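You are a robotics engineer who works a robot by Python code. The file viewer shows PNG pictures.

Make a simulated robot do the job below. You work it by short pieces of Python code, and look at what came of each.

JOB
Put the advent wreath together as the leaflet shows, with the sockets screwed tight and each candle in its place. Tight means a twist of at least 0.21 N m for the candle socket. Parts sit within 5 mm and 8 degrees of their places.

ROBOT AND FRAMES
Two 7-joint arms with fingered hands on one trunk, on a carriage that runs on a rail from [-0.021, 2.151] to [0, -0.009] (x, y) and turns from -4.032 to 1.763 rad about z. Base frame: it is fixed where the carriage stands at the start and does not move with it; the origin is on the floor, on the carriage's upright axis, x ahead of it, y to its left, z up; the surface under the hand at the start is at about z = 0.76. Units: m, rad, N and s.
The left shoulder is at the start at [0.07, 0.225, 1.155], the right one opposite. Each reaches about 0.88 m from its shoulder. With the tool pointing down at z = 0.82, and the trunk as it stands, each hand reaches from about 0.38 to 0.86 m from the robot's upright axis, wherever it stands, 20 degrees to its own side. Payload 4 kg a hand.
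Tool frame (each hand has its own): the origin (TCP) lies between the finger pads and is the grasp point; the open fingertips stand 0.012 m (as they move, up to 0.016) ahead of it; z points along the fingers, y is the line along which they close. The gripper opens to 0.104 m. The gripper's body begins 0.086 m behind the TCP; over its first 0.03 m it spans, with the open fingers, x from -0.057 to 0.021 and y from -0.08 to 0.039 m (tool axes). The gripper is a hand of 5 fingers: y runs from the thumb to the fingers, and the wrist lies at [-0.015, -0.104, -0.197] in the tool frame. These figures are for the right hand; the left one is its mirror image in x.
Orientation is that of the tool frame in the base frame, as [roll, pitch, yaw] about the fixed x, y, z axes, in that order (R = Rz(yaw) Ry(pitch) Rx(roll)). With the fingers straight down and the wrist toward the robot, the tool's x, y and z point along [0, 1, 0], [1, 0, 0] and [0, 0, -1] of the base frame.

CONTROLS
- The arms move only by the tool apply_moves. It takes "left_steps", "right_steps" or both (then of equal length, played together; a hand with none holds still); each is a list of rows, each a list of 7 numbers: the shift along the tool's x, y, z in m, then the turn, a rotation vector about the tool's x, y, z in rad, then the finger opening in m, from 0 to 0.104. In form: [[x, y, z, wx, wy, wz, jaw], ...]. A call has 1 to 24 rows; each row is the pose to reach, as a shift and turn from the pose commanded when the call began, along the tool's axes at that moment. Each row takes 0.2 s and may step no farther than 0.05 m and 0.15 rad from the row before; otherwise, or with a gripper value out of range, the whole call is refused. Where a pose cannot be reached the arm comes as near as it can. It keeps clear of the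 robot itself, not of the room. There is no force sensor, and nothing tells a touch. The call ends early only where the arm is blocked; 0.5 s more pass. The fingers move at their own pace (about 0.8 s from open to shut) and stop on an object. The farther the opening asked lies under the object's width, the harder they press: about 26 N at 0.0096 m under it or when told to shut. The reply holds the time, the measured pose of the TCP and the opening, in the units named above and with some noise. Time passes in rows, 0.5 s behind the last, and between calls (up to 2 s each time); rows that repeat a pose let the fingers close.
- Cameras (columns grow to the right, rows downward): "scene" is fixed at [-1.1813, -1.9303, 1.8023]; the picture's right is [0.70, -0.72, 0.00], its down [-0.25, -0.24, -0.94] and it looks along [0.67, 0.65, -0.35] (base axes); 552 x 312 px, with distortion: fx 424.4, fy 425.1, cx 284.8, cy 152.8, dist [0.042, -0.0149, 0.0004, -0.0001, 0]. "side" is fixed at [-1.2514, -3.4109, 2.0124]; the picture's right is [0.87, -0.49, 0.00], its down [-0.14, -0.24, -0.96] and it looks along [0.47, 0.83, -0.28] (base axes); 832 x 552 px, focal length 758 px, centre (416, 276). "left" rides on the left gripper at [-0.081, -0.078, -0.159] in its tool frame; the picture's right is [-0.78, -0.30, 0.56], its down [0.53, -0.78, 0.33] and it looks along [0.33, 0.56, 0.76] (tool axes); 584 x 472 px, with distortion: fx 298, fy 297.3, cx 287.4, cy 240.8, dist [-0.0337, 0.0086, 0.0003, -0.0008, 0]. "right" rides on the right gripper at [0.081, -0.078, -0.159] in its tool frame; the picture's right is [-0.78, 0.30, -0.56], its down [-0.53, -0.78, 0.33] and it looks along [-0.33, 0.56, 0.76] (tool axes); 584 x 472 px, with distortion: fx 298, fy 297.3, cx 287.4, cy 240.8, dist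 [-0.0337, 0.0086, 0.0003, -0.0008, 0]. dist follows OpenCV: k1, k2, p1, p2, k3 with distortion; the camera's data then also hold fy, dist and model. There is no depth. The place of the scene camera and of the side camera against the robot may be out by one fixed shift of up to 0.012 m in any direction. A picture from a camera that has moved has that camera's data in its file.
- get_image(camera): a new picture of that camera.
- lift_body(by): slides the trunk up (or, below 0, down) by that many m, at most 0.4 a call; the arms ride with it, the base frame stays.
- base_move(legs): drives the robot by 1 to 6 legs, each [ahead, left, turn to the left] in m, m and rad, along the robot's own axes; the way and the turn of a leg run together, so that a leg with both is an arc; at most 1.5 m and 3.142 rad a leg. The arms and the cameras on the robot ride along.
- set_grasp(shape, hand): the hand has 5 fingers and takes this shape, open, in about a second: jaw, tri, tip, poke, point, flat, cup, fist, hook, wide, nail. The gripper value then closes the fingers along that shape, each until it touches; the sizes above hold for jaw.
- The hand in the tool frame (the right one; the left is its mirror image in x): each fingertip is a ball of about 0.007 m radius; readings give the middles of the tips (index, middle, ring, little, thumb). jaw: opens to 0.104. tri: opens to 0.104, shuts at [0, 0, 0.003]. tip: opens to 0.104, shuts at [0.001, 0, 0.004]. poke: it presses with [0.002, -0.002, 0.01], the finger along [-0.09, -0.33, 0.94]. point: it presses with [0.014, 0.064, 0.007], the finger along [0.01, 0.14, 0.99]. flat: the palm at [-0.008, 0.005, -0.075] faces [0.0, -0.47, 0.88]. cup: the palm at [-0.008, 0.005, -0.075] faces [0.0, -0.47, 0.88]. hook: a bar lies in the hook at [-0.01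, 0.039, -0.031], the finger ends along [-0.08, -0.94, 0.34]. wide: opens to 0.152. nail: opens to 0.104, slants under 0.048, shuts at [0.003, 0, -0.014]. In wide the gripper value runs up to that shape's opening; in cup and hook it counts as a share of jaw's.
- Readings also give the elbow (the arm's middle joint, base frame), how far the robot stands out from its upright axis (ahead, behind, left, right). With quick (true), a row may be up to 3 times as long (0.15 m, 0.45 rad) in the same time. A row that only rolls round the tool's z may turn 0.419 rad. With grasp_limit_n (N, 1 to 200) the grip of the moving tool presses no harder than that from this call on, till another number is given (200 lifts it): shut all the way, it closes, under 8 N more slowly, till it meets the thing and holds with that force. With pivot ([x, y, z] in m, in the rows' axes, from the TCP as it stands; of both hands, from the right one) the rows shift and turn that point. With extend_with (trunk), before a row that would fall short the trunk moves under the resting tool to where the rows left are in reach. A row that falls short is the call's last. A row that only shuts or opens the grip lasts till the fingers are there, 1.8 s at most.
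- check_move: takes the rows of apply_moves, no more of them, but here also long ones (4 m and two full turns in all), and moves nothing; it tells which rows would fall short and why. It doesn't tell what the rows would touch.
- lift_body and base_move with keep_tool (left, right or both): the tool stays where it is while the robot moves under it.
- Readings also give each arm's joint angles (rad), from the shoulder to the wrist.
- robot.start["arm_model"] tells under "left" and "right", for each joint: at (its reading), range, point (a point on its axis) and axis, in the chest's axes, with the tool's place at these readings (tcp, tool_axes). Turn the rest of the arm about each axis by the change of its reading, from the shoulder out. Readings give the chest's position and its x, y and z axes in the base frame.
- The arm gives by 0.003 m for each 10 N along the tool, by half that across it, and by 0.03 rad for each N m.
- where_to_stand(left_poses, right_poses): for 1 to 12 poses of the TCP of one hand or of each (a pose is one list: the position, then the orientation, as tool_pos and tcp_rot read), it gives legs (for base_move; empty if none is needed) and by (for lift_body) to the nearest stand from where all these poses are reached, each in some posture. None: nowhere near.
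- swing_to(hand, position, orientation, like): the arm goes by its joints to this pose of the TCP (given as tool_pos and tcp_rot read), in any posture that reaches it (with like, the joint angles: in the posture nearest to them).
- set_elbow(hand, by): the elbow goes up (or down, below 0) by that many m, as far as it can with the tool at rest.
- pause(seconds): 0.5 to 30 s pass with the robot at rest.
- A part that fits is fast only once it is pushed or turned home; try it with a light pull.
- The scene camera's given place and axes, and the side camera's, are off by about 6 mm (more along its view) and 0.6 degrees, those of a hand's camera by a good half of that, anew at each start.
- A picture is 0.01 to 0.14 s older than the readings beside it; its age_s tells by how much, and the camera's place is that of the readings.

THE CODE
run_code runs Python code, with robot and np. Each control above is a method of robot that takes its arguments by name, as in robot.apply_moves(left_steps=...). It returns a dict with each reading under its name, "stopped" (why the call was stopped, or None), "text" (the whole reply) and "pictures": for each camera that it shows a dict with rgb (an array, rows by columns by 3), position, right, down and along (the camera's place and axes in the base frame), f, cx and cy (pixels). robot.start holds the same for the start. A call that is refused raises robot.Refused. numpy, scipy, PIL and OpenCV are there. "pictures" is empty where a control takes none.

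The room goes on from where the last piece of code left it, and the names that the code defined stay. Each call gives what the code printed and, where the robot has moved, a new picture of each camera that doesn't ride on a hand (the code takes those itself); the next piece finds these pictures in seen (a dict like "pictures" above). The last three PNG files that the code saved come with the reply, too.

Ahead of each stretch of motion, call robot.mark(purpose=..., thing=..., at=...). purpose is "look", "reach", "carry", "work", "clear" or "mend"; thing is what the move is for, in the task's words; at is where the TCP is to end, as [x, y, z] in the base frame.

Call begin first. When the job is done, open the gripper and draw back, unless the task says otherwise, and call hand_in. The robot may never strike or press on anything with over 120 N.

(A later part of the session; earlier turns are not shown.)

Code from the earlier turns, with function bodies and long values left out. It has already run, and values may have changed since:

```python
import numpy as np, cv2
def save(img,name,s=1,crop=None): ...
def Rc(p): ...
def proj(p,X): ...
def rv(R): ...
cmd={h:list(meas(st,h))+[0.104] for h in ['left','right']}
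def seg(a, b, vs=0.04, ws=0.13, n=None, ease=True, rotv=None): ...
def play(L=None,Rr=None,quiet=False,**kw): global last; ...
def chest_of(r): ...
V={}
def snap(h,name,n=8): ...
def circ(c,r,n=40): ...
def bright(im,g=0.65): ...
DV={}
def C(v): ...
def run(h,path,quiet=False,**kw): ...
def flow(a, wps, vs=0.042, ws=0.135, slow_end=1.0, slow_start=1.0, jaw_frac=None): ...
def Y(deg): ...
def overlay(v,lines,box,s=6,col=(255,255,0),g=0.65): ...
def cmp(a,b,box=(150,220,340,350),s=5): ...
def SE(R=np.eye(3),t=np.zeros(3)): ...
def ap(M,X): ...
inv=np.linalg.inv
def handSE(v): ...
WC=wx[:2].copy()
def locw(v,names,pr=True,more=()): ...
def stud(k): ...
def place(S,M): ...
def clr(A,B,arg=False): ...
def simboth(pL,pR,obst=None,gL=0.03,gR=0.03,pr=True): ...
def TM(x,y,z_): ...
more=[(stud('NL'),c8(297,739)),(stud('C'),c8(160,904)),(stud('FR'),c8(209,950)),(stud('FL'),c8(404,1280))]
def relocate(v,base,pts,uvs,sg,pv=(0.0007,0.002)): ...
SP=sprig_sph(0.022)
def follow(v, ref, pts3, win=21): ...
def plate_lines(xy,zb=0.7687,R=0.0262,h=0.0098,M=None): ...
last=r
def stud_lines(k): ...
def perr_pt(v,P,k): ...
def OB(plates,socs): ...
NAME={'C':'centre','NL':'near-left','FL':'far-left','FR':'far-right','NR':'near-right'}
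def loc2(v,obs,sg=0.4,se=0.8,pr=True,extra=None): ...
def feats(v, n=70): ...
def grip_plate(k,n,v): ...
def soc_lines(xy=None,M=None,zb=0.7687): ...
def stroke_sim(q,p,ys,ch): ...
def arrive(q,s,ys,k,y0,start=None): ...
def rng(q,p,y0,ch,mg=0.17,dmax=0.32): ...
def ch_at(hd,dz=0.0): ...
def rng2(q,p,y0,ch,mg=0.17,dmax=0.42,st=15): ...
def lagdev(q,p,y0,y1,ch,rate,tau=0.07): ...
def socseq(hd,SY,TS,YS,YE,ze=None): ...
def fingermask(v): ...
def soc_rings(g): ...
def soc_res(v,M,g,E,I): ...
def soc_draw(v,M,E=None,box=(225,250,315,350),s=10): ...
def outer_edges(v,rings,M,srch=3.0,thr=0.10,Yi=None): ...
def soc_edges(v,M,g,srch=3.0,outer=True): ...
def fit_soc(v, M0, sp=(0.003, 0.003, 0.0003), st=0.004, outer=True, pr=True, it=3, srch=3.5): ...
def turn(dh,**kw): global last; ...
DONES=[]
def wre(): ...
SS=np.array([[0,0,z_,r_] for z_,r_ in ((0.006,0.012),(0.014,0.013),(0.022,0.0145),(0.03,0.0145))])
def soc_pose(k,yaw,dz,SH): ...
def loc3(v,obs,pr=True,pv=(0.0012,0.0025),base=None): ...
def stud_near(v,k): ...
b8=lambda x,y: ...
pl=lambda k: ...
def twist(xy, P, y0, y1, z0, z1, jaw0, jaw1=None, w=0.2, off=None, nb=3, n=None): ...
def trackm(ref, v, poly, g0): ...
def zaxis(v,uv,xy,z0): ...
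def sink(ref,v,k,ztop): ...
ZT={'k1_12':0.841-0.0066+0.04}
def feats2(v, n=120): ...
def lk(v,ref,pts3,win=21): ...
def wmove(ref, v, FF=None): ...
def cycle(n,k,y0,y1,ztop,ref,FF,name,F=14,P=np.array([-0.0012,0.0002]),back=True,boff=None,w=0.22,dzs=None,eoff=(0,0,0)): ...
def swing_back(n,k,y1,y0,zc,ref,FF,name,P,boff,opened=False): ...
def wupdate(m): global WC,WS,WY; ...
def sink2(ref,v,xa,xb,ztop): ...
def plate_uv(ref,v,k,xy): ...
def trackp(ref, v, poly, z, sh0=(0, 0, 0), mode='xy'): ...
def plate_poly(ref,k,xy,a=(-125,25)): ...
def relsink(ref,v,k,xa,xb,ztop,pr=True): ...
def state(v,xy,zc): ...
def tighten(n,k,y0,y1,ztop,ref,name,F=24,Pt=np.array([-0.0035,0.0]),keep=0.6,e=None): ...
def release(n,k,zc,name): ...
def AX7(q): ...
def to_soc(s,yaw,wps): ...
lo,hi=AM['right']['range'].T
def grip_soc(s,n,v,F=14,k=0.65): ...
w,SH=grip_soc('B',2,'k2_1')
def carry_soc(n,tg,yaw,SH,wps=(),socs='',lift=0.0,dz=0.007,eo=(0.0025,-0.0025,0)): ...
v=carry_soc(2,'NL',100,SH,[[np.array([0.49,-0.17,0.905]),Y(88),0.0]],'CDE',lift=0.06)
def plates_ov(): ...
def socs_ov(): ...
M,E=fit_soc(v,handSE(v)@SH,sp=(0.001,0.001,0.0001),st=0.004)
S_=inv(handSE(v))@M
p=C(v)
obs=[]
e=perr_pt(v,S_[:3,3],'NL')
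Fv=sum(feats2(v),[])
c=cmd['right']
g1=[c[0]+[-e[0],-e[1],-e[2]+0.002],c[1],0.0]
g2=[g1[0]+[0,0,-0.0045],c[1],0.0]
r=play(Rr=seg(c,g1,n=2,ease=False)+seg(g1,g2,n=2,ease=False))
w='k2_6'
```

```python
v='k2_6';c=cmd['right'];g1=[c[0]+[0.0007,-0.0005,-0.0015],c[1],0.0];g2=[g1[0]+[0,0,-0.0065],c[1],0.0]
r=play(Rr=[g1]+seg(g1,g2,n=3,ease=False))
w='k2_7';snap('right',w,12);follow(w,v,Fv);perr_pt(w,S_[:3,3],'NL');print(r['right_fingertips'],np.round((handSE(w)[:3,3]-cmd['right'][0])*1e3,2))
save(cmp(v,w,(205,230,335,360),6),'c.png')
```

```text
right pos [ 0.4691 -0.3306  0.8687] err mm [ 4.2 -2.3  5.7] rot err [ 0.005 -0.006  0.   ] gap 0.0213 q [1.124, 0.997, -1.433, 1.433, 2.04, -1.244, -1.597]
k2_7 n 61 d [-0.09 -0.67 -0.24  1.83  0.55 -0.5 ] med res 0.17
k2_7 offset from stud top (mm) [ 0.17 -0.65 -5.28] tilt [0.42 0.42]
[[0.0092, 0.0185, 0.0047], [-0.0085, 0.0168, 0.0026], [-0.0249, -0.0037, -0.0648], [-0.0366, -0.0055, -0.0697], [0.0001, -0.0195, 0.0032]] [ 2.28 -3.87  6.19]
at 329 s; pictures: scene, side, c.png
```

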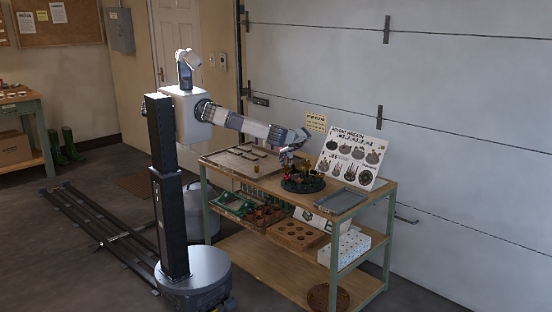

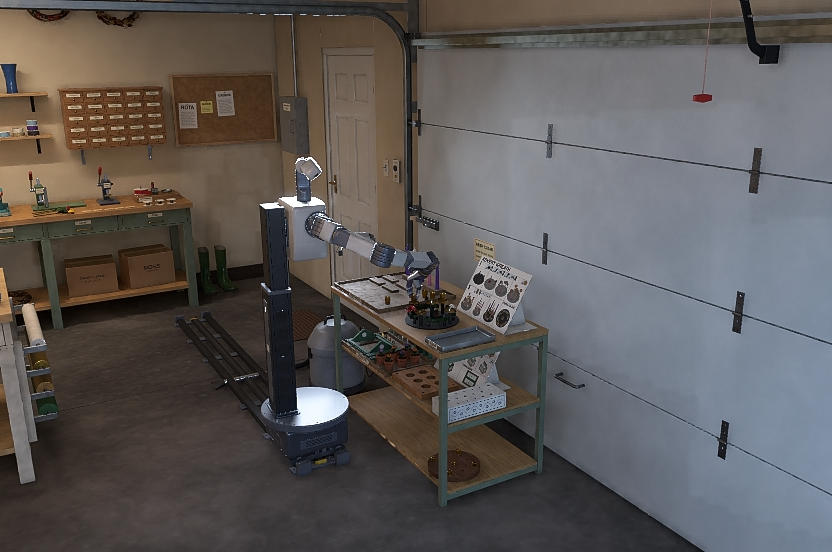

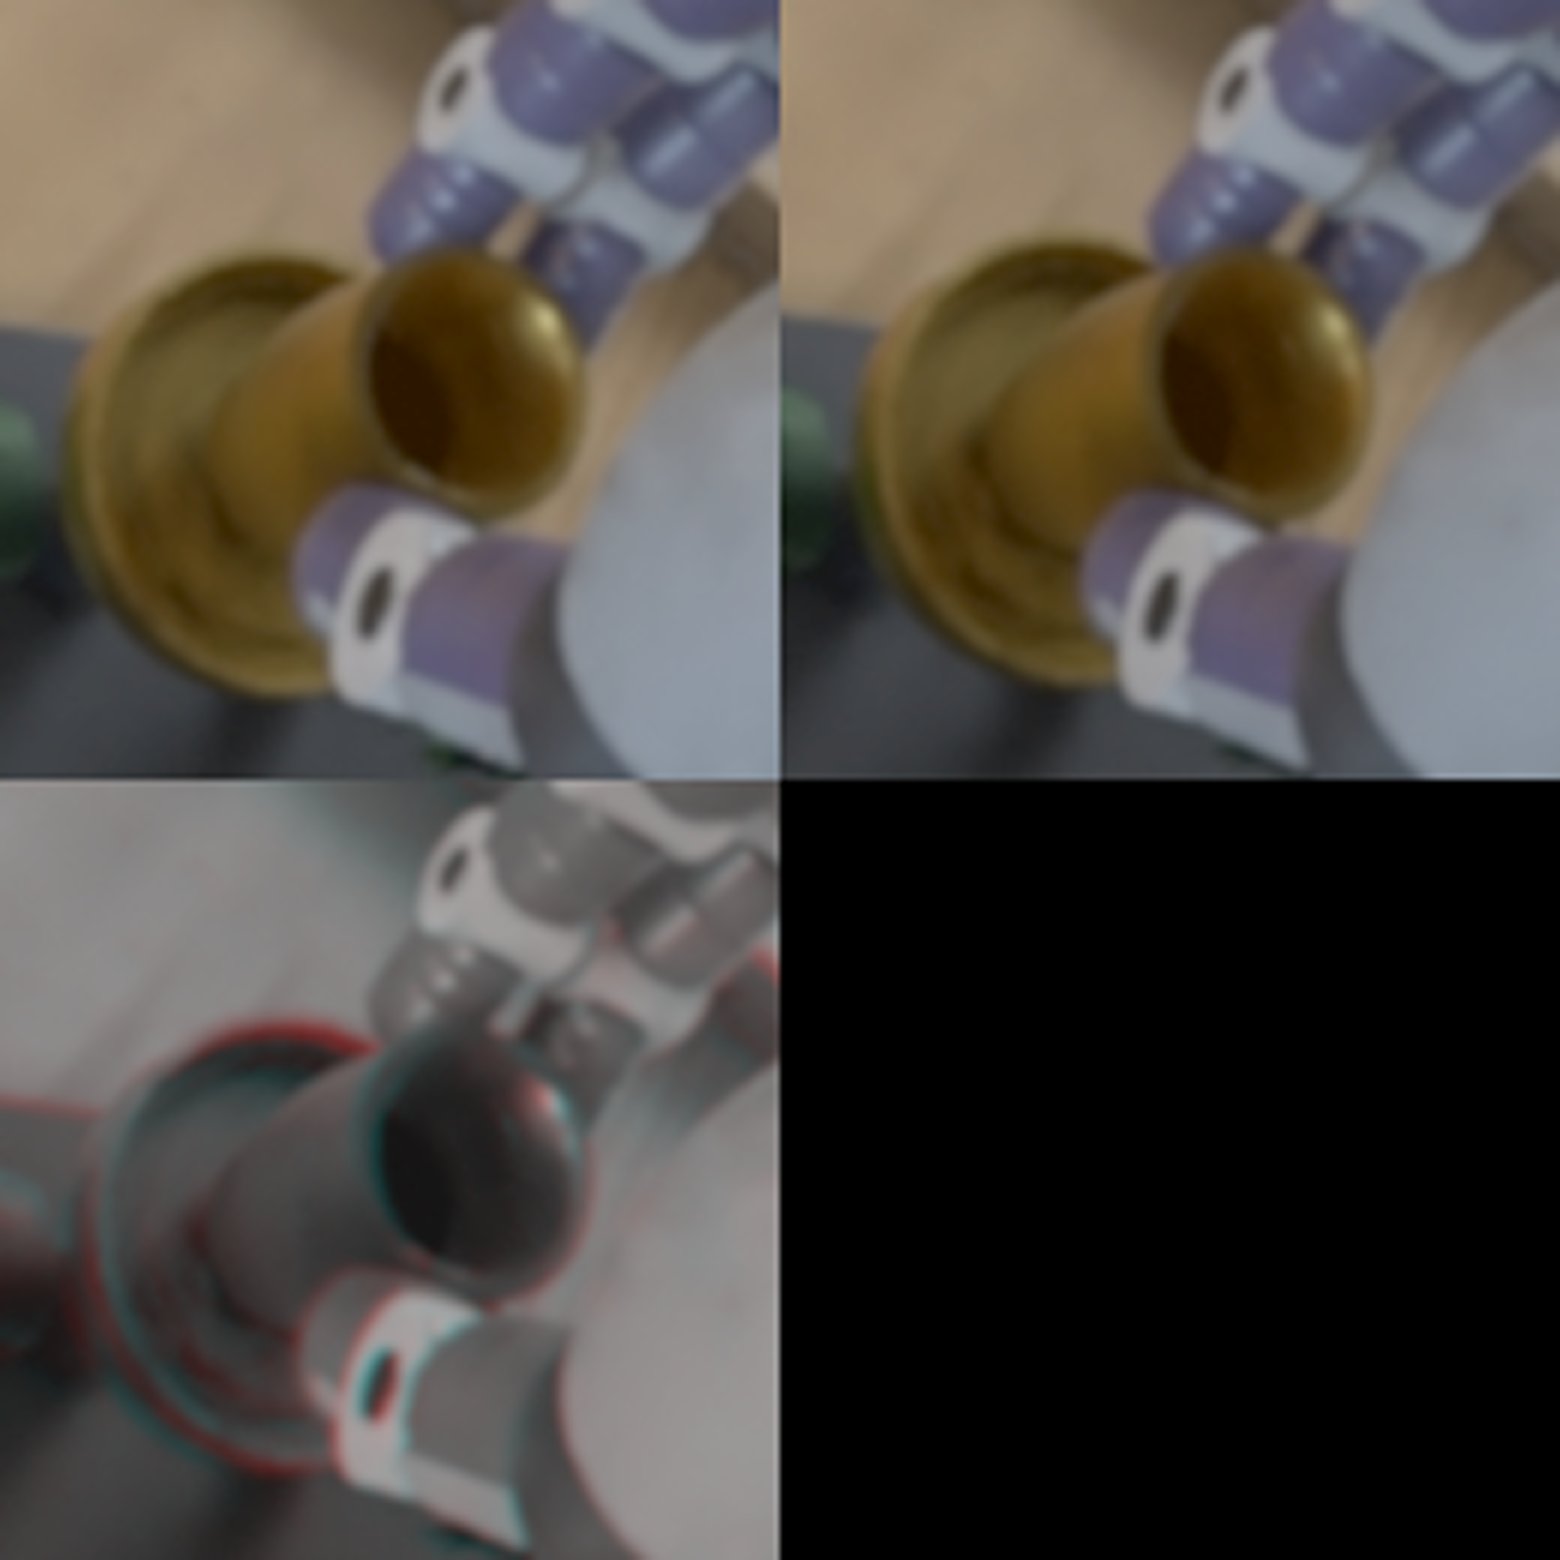

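```python
def yaws(k,y0,y1,wmax,qmax):
    p=stud(k)+[0,0,0.025];q=np.array(last['right_joint angles']);chh=chest_of(last);n=int(abs(y1-y0)/4)+2;ys=np.linspace(y0,y1,n)
    o=stroke_sim(q,p,ys,chh);dq=np.array([x[3] for x in o])[1:];dy=np.radians(abs(ys[1]-ys[0]))
    assert max(x[2] for x in o)<0.001;mg=min(np.minimum(x[1]-lo,hi-x[1]).min() for x in o)
    t=np.r_[0,np.cumsum(np.maximum(dq/qmax,dy/wmax))];m=int(np.ceil(t[-1]))+1;inc=np.ones(m);inc[0]=inc[-1]=0.5;s=np.cumsum(inc)/inc.sum()
    return np.interp(s*t[-1],t,ys),mg
def arc(k,y0,y1,P,z0,z1,jaw,o0,o1,wmax,qmax):
    ys,mg=yaws(k,y0,y1,wmax,qmax);xy=stud(k)[:2];c=cmd['right'];out=[]
    pos=lambda y,s:np.r_[xy,z0+(z1-z0)*s]-Y(y)@np.r_[P[:2],0]+np.array(o0)*(1-s)+np.array(o1)*s
    r0=c[0]-pos(y0,0);nb=max(2,int(np.ceil(np.linalg.norm(r0)/0.0009)))
    for i,y in enumerate(ys): out.append([pos(y,(y-y0)/(y1-y0))+r0*max(0,1-(i+1)/nb),Y(y),jaw])
    assert mg>0.12,mg
    return out
def axis_loc(v,k,ztop):
    DV.pop(v,None);M,E=fit_soc(v,TM(*stud(k)[:2],ztop-0.04),st=0.0005,sp=(0.004,0.004,0.00003),pr=False,srch=4.5)
    M,E=fit_soc(v,M,st=0.0005,sp=(0.004,0.004,0.00003),pr=False);d=M[:3,3]-np.r_[stud(k)[:2],ztop-0.04]
    DV[v]=np.r_[Rc(V[v])@(-d),0,0,0];print(v,'camera shift',np.round(-d*1e3,2),'n',len(E[0]),len(E[1]));return soc_draw(v,TM(*stud(k)[:2],ztop-0.04),E,(205,250,315,360),8)
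EF={}   # free-hand error (measured - commanded) per post and yaw
PS=np.array([-0.0025,0.0])
def rd_err(): return np.array(last['right_tool_pos'])-cmd['right'][0]
def back(n,k,y1,y0,ztop,name,ref=None):
    zc=ztop-0.0072;e1=EF[k,y1];e0=EF.get((k,y0),np.array([0.003,-0.003,0.001]))
    robot.mark(purpose='work',thing='regrip candle socket %d for the next turn'%n,at=np.r_[stud(k)[:2],zc].round(3).tolist())
    r=play(Rr=arc(k,y1,y0,PS,zc,zc,0.044,-e1,-e0,0.37,0.72));snap('right',name,12)
    if ref: follow(name,ref,FR_[ref0[k]])
    else: save(axis_loc(name,k,ztop),'b.png');FR_[name]=sum(feats2(name),[]);FW[k]=feats2(name);ref0[k]=name
    EF[k,y0]=handSE(name)[:3,3]-cmd['right'][0]
    print('axis in hand',np.round(ap(inv(handSE(name)),np.r_[stud(k)[:2],zc])*1e3,2),'err',np.round(EF[k,y0]*1e3,1),'elbow',r['right_elbow']);return r
FR_={};FW={};ref0={}
def stroke(n,k,y0,y1,ztop,name,F=14,close=True,P=None,press=0.0,e0=None,opn=True):
    P=PS if P is None else P;zc=ztop-0.0072;c=cmd['right'];e0=EF[k,y0] if e0 is None else e0;e1=EF.get((k,y1),np.array([0.001,-0.003,0.001]));dz=0.00125*abs(y1-y0)/360
    p0=np.r_[stud(k)[:2],zc-press]-c[1]@np.r_[P,0]-e0;pre=[]
    if close:
        pre=[[c[0],c[1],0.0]] if np.linalg.norm(p0-c[0])<0.0013 else [[p0,c[1],0.036],[p0,c[1],0.0]]
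    keep=cmd['right'];cmd['right']=pre[-1] if pre else keep
    try: tw=arc(k,y0,y1,P,zc-press,zc-dz-press*0.3,0.0,-e0,-e1,0.24,0.42)
    finally: cmd['right']=keep
    robot.mark(purpose='work',thing='screw candle socket %d down on the %s post'%(n,NAME[k]),at=np.r_[stud(k)[:2],zc].round(3).tolist())
    r=play(Rr=pre+tw,grasp_limit_n=F);snap('right',name+'a',8);t=np.array(r['right_fingertips']);print('rows',len(tw),'tips',np.round(t[[0,1,4]]*1e3,1).tolist())
    if r['stopped'] or not opn: return r
    c=cmd['right'];r=play(Rr=[[c[0],c[1],0.044]],quiet=True);snap('right',name+'b',8);e=rd_err();EF[k,y1]=e if (k,y1) not in EF else 0.6*EF[k,y1]+0.4*e
    spring(name,k,zc);return r
def spring(name,k,zc):
    a,b=name+'a',name+'b';DV[a]=np.zeros(6);A,B=feats2(a);DV[b]=np.zeros(6);PA,UA=lk(b,a,A+B);relocate(b,np.zeros(6),PA,UA,[0.25]*len(PA),pv=(0.001,0.003))
    Ha,Hb=handSE(a),handSE(b);w=Ha[:3,:3].T@rv(Hb[:3,:3]@Ha[:3,:3].T);d=Ha[:3,:3].T@(Hb[:3,3]-Ha[:3,3])
    print('spring mrad',np.round(w*1e3,1),'about hand axis %.1f'%((0.6*w[1]+0.8*w[2])*1e3),'shift',np.round(d*1e3,1),'free err',np.round(rd_err()*1e3,1),'n',len(PA));return w,d
k='NL';ZT['k2_7']=0.875;Pax=ap(inv(handSE('k2_7')),stud(k)+[0,0,0.02])[:2];print(Pax)
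e0=np.array([0.0025,-0.0035,0.002])
r=stroke(2,k,100,-52,0.875,'k2_8',close=False,P=np.array([-0.0008,0.0003]),press=0.003,e0=e0)
if not r['stopped']: back(2,k,-52,155,0.8745,'k2_8');ZT['k2_8']=0.8745
save(np.hstack([bright(V['k2_8a']['rgb']),bright(V['k2_8']['rgb'])]),'a.png')
```

```text
[0.0001 0.0012]
right pos [ 0.4663 -0.3319  0.8676] err mm [-0.1 -4.6  2.2] rot err [-0.001 -0.006  0.001] gap 0.0221 q [0.927, 0.949, -1.349, 2.03, 0.485, -1.658, 1.888]
rows 13 tips [[8.8, 17.4, 2.1], [-8.5, 15.6, 3.7], [-1.6, -19.1, 3.4]]
spring mrad [ 1.2 -0.4  0.2] about hand axis -0.1 shift [2.3 0.2 2.3] free err [ 2.2 -3.   0.3] n 71
right pos [ 0.4648 -0.3342  0.8666] err mm [ 1.9 -3.9  0.3] rot err [ 0.006 -0.002  0.005] gap 0.045 q [1.285, 0.75, -1.614, 1.241, 1.925, -1.717, -2.328]
k2_8 camera shift [-1.9   1.27 -0.  ] n 19 25
axis in hand [-4.45  0.21  1.25] err [ 2.4 -4.9  2.2] elbow [0.2782, -0.4711, 1.1578]
at 337 s; pictures: scene, side, b.png, a.png
```

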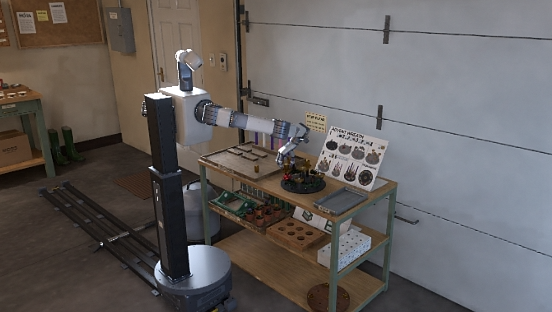

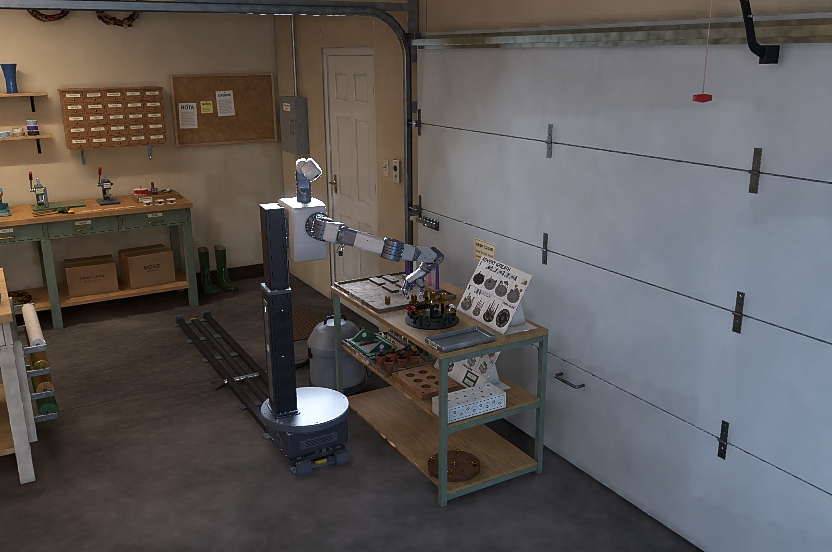

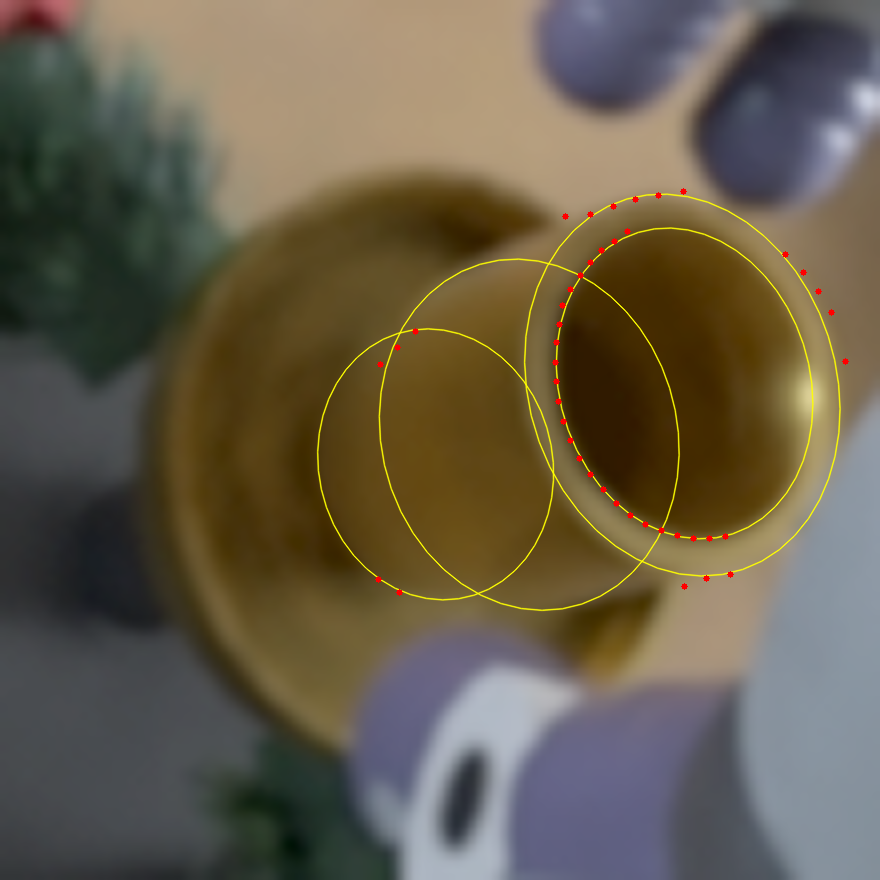

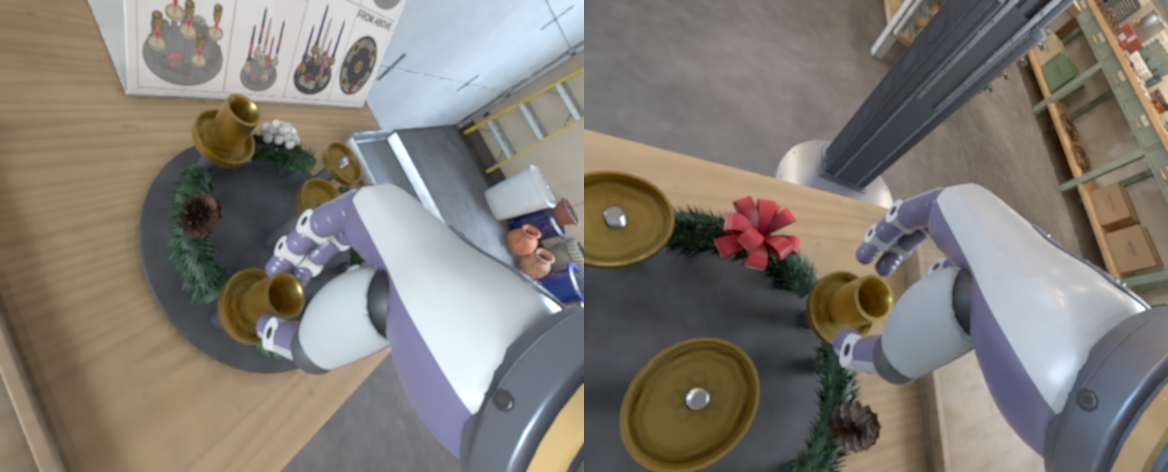

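```python
def runs(n,k,y0,y1,ref,idx,F=14):
    for i in idx:
        nm='k%d_%d'%(n,i);r=stroke(n,k,y0,y1,ZT[ref],nm,F=F)
        if r['stopped']: return ref,False
        w,d=SP[nm];t=np.array(V[nm+'a']['tips'])
        if 0.6*w[1]+0.8*w[2]>0.004 or t[4,0]<-0.008: print('RESISTS');return ref,nm
        back(n,k,y1,y0,ZT[ref]-0.00125*abs(y1-y0)/360,nm,ref=ref);ZT[nm]=relsink(ref,nm,k,stud(k),stud(k),ZT[ref]);z2=sink(ref,nm,k,ZT[ref]);ZT[nm]=(ZT[nm]+z2)/2
        d=ZT[ref]-ZT[nm];ref=nm
        if d<0.6*0.00125*abs(y1-y0)/360: print('SLOW');return ref,False
    return ref,True
SP={};_spring=spring
def spring(name,k,zc): SP[name]=_spring(name,k,zc);return SP[name]
ref,ok=runs(2,'NL',155,-52,'k2_8',(9,10,11,12));print(ref,ok,{a:round(float(z),5) for a,z in ZT.items() if a[:2]=='k2'})
save(cmp('k2_8',ref,(205,230,335,360),6),'c.png')
```

```text
right pos [ 0.4693 -0.3296  0.866 ] err mm [ 2.6 -3.2 -0.3] rot err [ 0.003 -0.01   0.003] gap 0.0214 q [1.007, 0.949, -1.45, 2.023, 0.517, -1.63, 1.937]
rows 17 tips [[8.7, 13.8, 3.1], [-9.3, 16.7, 3.6], [-1.1, -20.5, 3.5]]
spring mrad [-0.4 -7.1  0. ] about hand axis -4.2 shift [ 0.8 -1.  -1. ] free err [ 2.5 -2.7  1.1] n 75
right pos [ 0.466  -0.3311  0.8664] err mm [ 2.5 -2.7  2. ] rot err [ 0.005 -0.004 -0.001] gap 0.0441 q [1.297, 0.745, -1.642, 1.239, 1.939, -1.7, -2.327]
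k2_9 n 29 d [ 0.49 -0.38 -2.14  0.98 -2.26 -3.12] med res 0.15
axis in hand [-1.92 -0.39  0.15] err [ 2.3 -4.2  2.4] elbow [0.2794, -0.4723, 1.1627]
rel k2_8->k2_9 dz -0.57 mm plate shift [ 0.03 -0.13] rim shift [ 0.14 -0.53] off-line [0.01 0.02] res 0.8 1.0
sink k2_8->k2_9 dz -0.78 mm off-line px [0.01 0.02] res 0.7 scale 0.011
right pos [ 0.467  -0.3307  0.865 ] err mm [ 0.4 -4.2 -0.3] rot err [ 0.001 -0.002 -0.002] gap 0.0188 q [1.042, 0.949, -1.489, 2.023, 0.536, -1.628, 1.953]
rows 17 tips [[9.3, 15.7, 3.9], [-9.3, 17.3, 4.0], [-0.9, -18.7, 2.5]]
spring mrad [-2.9 -3.6 -3.3] about hand axis -4.8 shift [ 1.1  0.1 -0.6] free err [ 1.9 -3.2  1.1] n 73
right pos [ 0.4664 -0.3313  0.8656] err mm [ 2.8 -2.2  2.1] rot err [ 0.003 -0.004 -0.002] gap 0.0437 q [1.318, 0.744, -1.674, 1.236, 1.958, -1.688, -2.33]
k2_10 n 27 d [-0.39  1.62 -0.54 -2.69 -2.03  2.29] med res 0.18
axis in hand [-1.66  0.86  0.99] err [ 3.4 -3.8  3.4] elbow [0.2809, -0.4682, 1.1627]
rel k2_9->k2_10 dz -0.76 mm plate shift [-0.13  0.08] rim shift [ 0.09 -0.43] off-line [-0.02 -0.07] res 0.7 1.1
sink k2_9->k2_10 dz -0.58 mm off-line px [0.03 0.1 ] res 0.6 scale -0.001
right pos [ 0.4706 -0.3292  0.8654] err mm [ 3.9 -2.8  1. ] rot err [ 0.001 -0.008  0.003] gap 0.0207 q [1.066, 0.948, -1.529, 2.014, 0.532, -1.606, 1.969]
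rows 17 tips [[9.6, 12.5, 4.1], [-8.4, 17.6, 4.1], [1.0, -20.8, 2.6]]
spring mrad [ 0.5 -0.6 -3.2] about hand axis -2.9 shift [-0.2 -0.5 -1.2] free err [ 2.9 -3.8 -0.1] n 71
right pos [ 0.465  -0.3322  0.8628] err mm [ 2.5 -2.7  0.9] rot err [-0.001 -0.004  0.002] gap 0.0454 q [1.33, 0.744, -1.712, 1.236, 1.972, -1.667, -2.346]
k2_11 n 26 d [ 0.44 -1.27  1.51  0.69  1.5   1.26] med res 0.19
axis in hand [-3.95 -0.31 -1.19] err [ 2.5 -5.   2.2] elbow [0.2843, -0.4697, 1.1715]
rel k2_10->k2_11 dz -0.75 mm plate shift [0.12 0.08] rim shift [ 0.18 -0.49] off-line [0.06 0.17] res 0.9 1.2
sink k2_10->k2_11 dz -0.74 mm off-line px [-0.05 -0.16] res 0.7 scale 0.000
right pos [ 0.4688 -0.3305  0.8639] err mm [ 2.4 -4.4 -0.1] rot err [-0.001 -0.01   0.005] gap 0.0212 q [1.094, 0.953, -1.559, 2.025, 0.541, -1.604, 1.983]
rows 17 tips [[9.4, 14.3, 4.1], [-7.4, 17.0, 3.9], [-0.6, -19.5, 3.3]]
spring mrad [ 2.3 -6.1  1.2] about hand axis -2.7 shift [-0.1 -0.1 -0.6] free err [ 4.  -3.8  1. ] n 71
right pos [ 0.4664 -0.3321  0.8629] err mm [ 3.  -3.8  0.6] rot err [ 0.004 -0.003  0.002] gap 0.0442 q [1.36, 0.738, -1.754, 1.232, 2.004, -1.658, -2.356]
k2_12 n 30 d [-0.09 -0.23  0.11  2.24 -0.82 -3.45] med res 0.14
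axis in hand [-2.7   0.74  0.12] err [ 3.1 -5.5  2.3] elbow [0.2894, -0.4649, 1.1756]
rel k2_11->k2_12 dz -0.66 mm plate shift [0.09 0.  ] rim shift [ 0.13 -0.51] off-line [0.07 0.2 ] res 0.8 1.2
sink k2_11->k2_12 dz -0.77 mm off-line px [0. 0.] res 0.6 scale -0.014
k2_12 True {'k2_7': 0.875, 'k2_8': 0.8745, 'k2_9': 0.87383, 'k2_10': 0.87316, 'k2_11': 0.87241, 'k2_12': 0.8717}
at 375 s; pictures: scene, side, c.png
```

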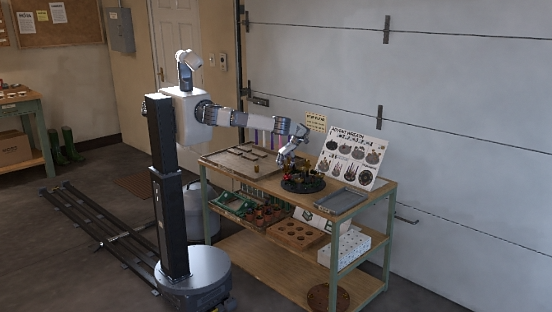

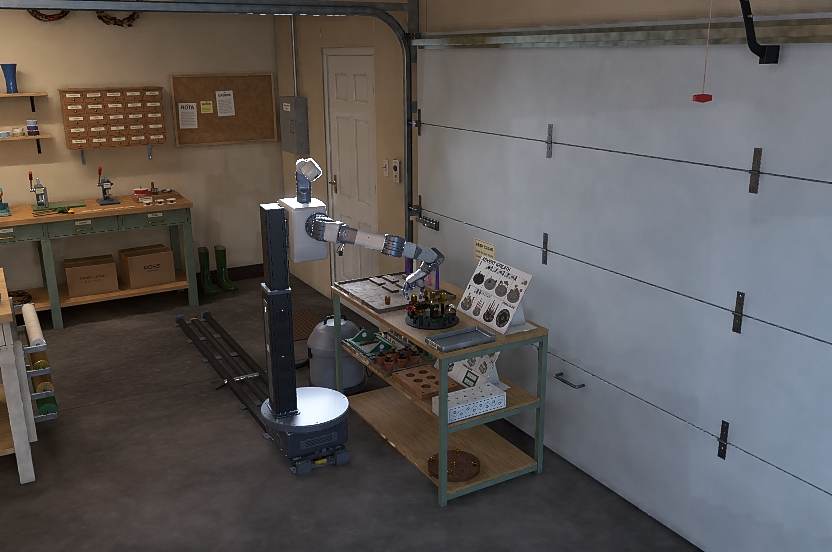

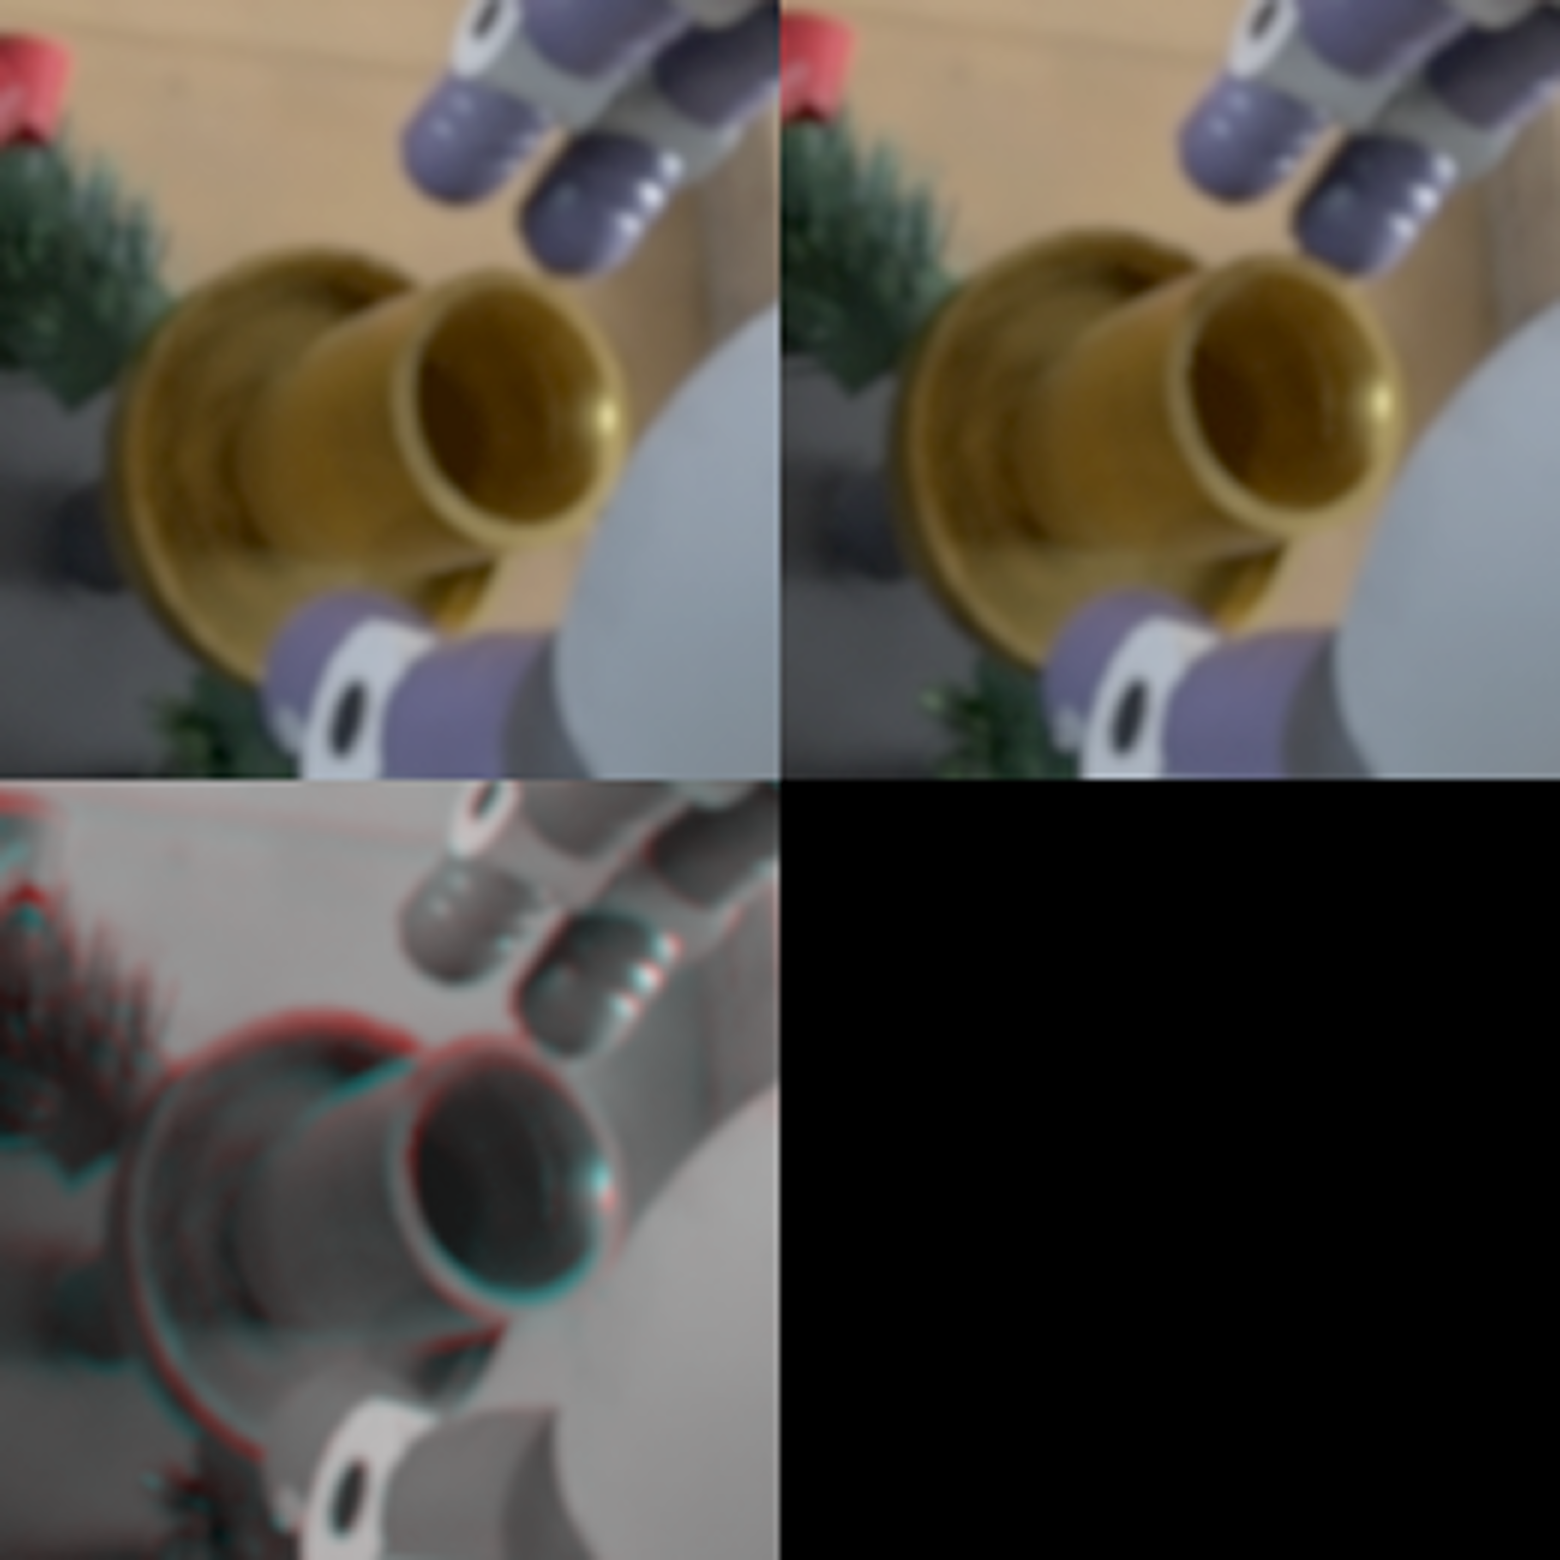

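```python
def finish(n,k,y0,ym,y1,ztop,name,eA=None,eB=None):
    # run down to ym with the light grip, then full grip on to y1
    lowk=min(y for (kk,y) in EF if kk==k);e0=EF[k,y0];ee=lambda y:e0+(EF[k,lowk]-e0)*(y-y0)/(lowk-y0)
    EF[k,ym]=ee(ym);EF[k,y1]=ee(y1)
    r=stroke(n,k,y0,ym,ztop,name+'m',opn=False)
    if r['stopped']: return
    t=np.array(r['right_fingertips'])
    if t[4,0]<-0.008: print('thumb is off');return
    return more(n,k,ym,y1,ztop-0.00125*abs(y0-ym)/360,name)
def more(n,k,ym,y1,ztop,name):
    zc=ztop-0.0072;tw=arc(k,ym,y1,PS,zc,zc,0.0,-EF[k,ym],-EF[k,y1],0.15,0.35)
    robot.mark(purpose='work',thing='tighten candle socket %d'%n,at=np.r_[stud(k)[:2],zc].round(3).tolist())
    r=play(Rr=tw,grasp_limit_n=200);snap('right',name+'a',10);t=np.array(r['right_fingertips']);print('rows',len(tw),'tips',np.round(t[[0,1,4]]*1e3,1).tolist());return r
r=finish(2,'NL',155,35,-22,ZT[ref],'t2')
save(np.hstack([overlay(v_,[],(205,240,325,360),5) for v_ in ('k2_12a','t2ma','t2a')]),'a.png')
```

```text
right pos [ 0.4651 -0.329   0.8635] err mm [ 2.7 -4.4  0.8] rot err [ 0.002 -0.003  0.   ] gap 0.0208 q [1.388, 1.23, -1.899, 1.895, 1.302, -0.473, 0.049]
rows 11 tips [[7.9, 15.9, 4.0], [-9.1, 17.3, 3.7], [-0.7, -18.6, 3.4]]
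right pos [ 0.4678 -0.3277  0.8638] err mm [ 3.  -2.8  0.6] rot err [-0.001 -0.005  0.006] gap 0.0175 q [1.159, 1.108, -1.679, 2.082, 0.471, -1.178, 1.581]
rows 8 tips [[8.7, 14.0, 3.8], [-8.5, 17.9, 4.1], [-5.1, -18.3, 1.7]]
at 381 s; pictures: scene, side, a.png
```

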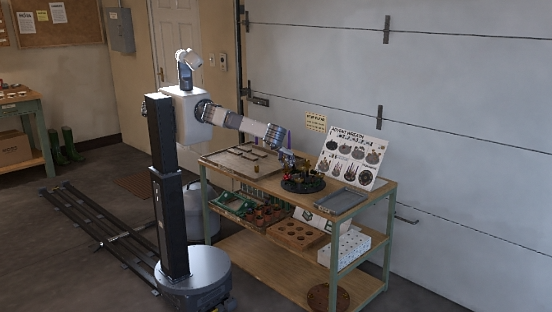

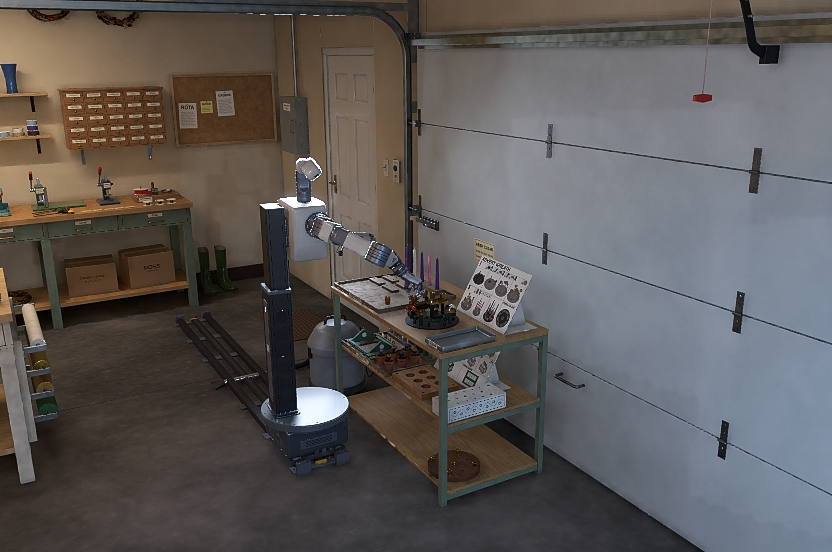

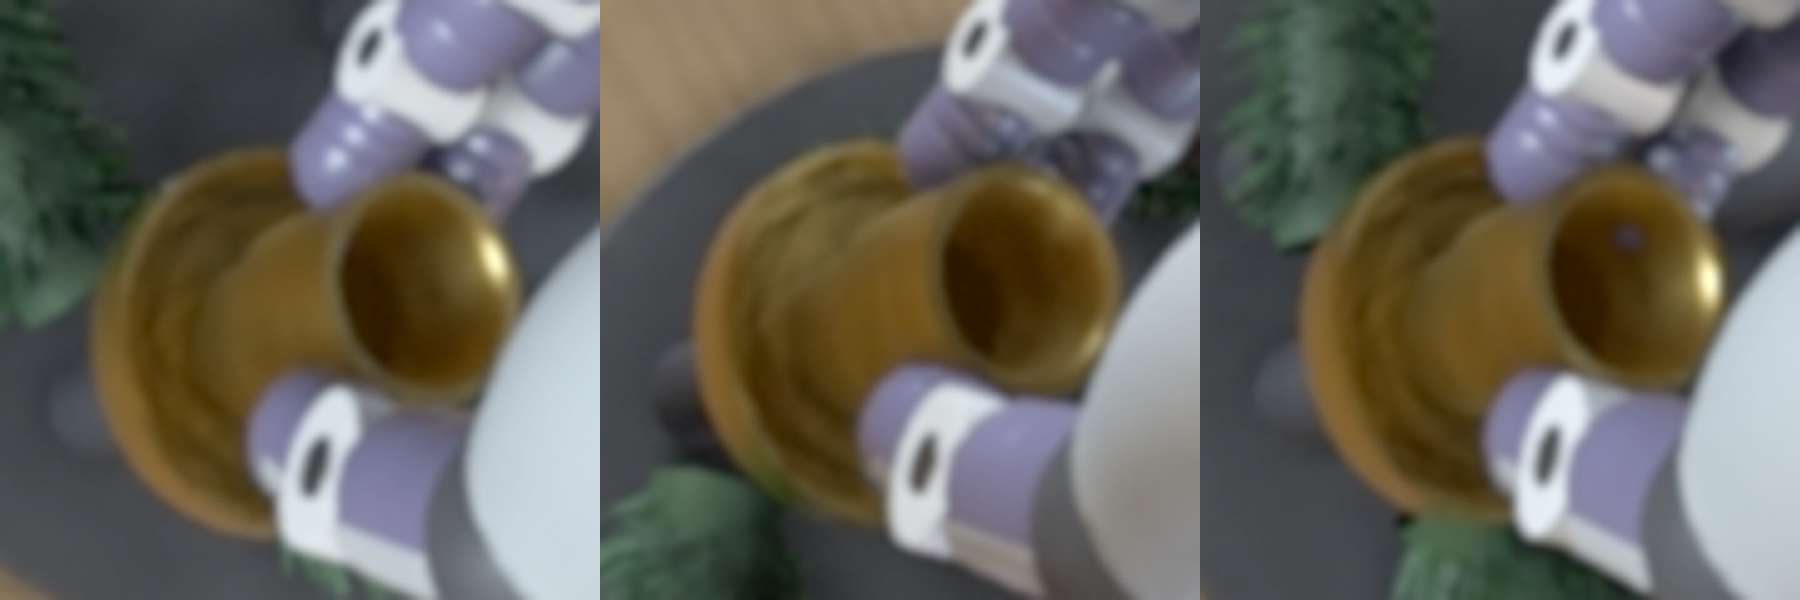

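```python
def letgo(n,k,name,ztop):
    c=cmd['right'];qa=np.array(last['right_joint angles']);snap('right',name+'a',10)
    robot.mark(purpose='clear',thing='candle socket %d'%n,at=c[0].round(3).tolist())
    r=play(Rr=[[c[0],c[1],0.046]]);snap('right',name+'b',12);spring(name,k,ztop);print('dq',np.round((np.array(r['right_joint angles'])-qa)*1e3));QS[name]=(qa,np.array(r['right_joint angles']))
    save(cmp(name+'a',name+'b',(205,230,335,360),6),'c.png')
QS={};V['t2a0']=V['t2a']
letgo(2,'NL','t2',0.871)
DV['t2a0']=np.zeros(6);DV['t2a']=np.zeros(6);A,B=feats2('t2a0');PA,UA=lk('t2a','t2a0',A+B);U0=proj(C('t2a0'),PA);print('drift between the two loaded pictures px',np.median(UA-U0,0))
```

```text
right pos [ 0.4687 -0.3281  0.8636] err mm [ 3.9 -3.2  0.4] rot err [-0.003 -0.004  0.001] gap 0.0466 q [1.161, 1.107, -1.677, 2.08, 0.475, -1.185, 1.581]
spring mrad [-0.6 -2.2  5.1] about hand axis 2.7 shift [-0.2  1.3 -0.5] free err [ 3.9 -3.2  0.4] n 112
dq [ 2. -1.  2. -2.  4. -7.  0.]
drift between the two loaded pictures px [-0.0045  0.0081]
at 382 s; pictures: scene, side, c.png
```

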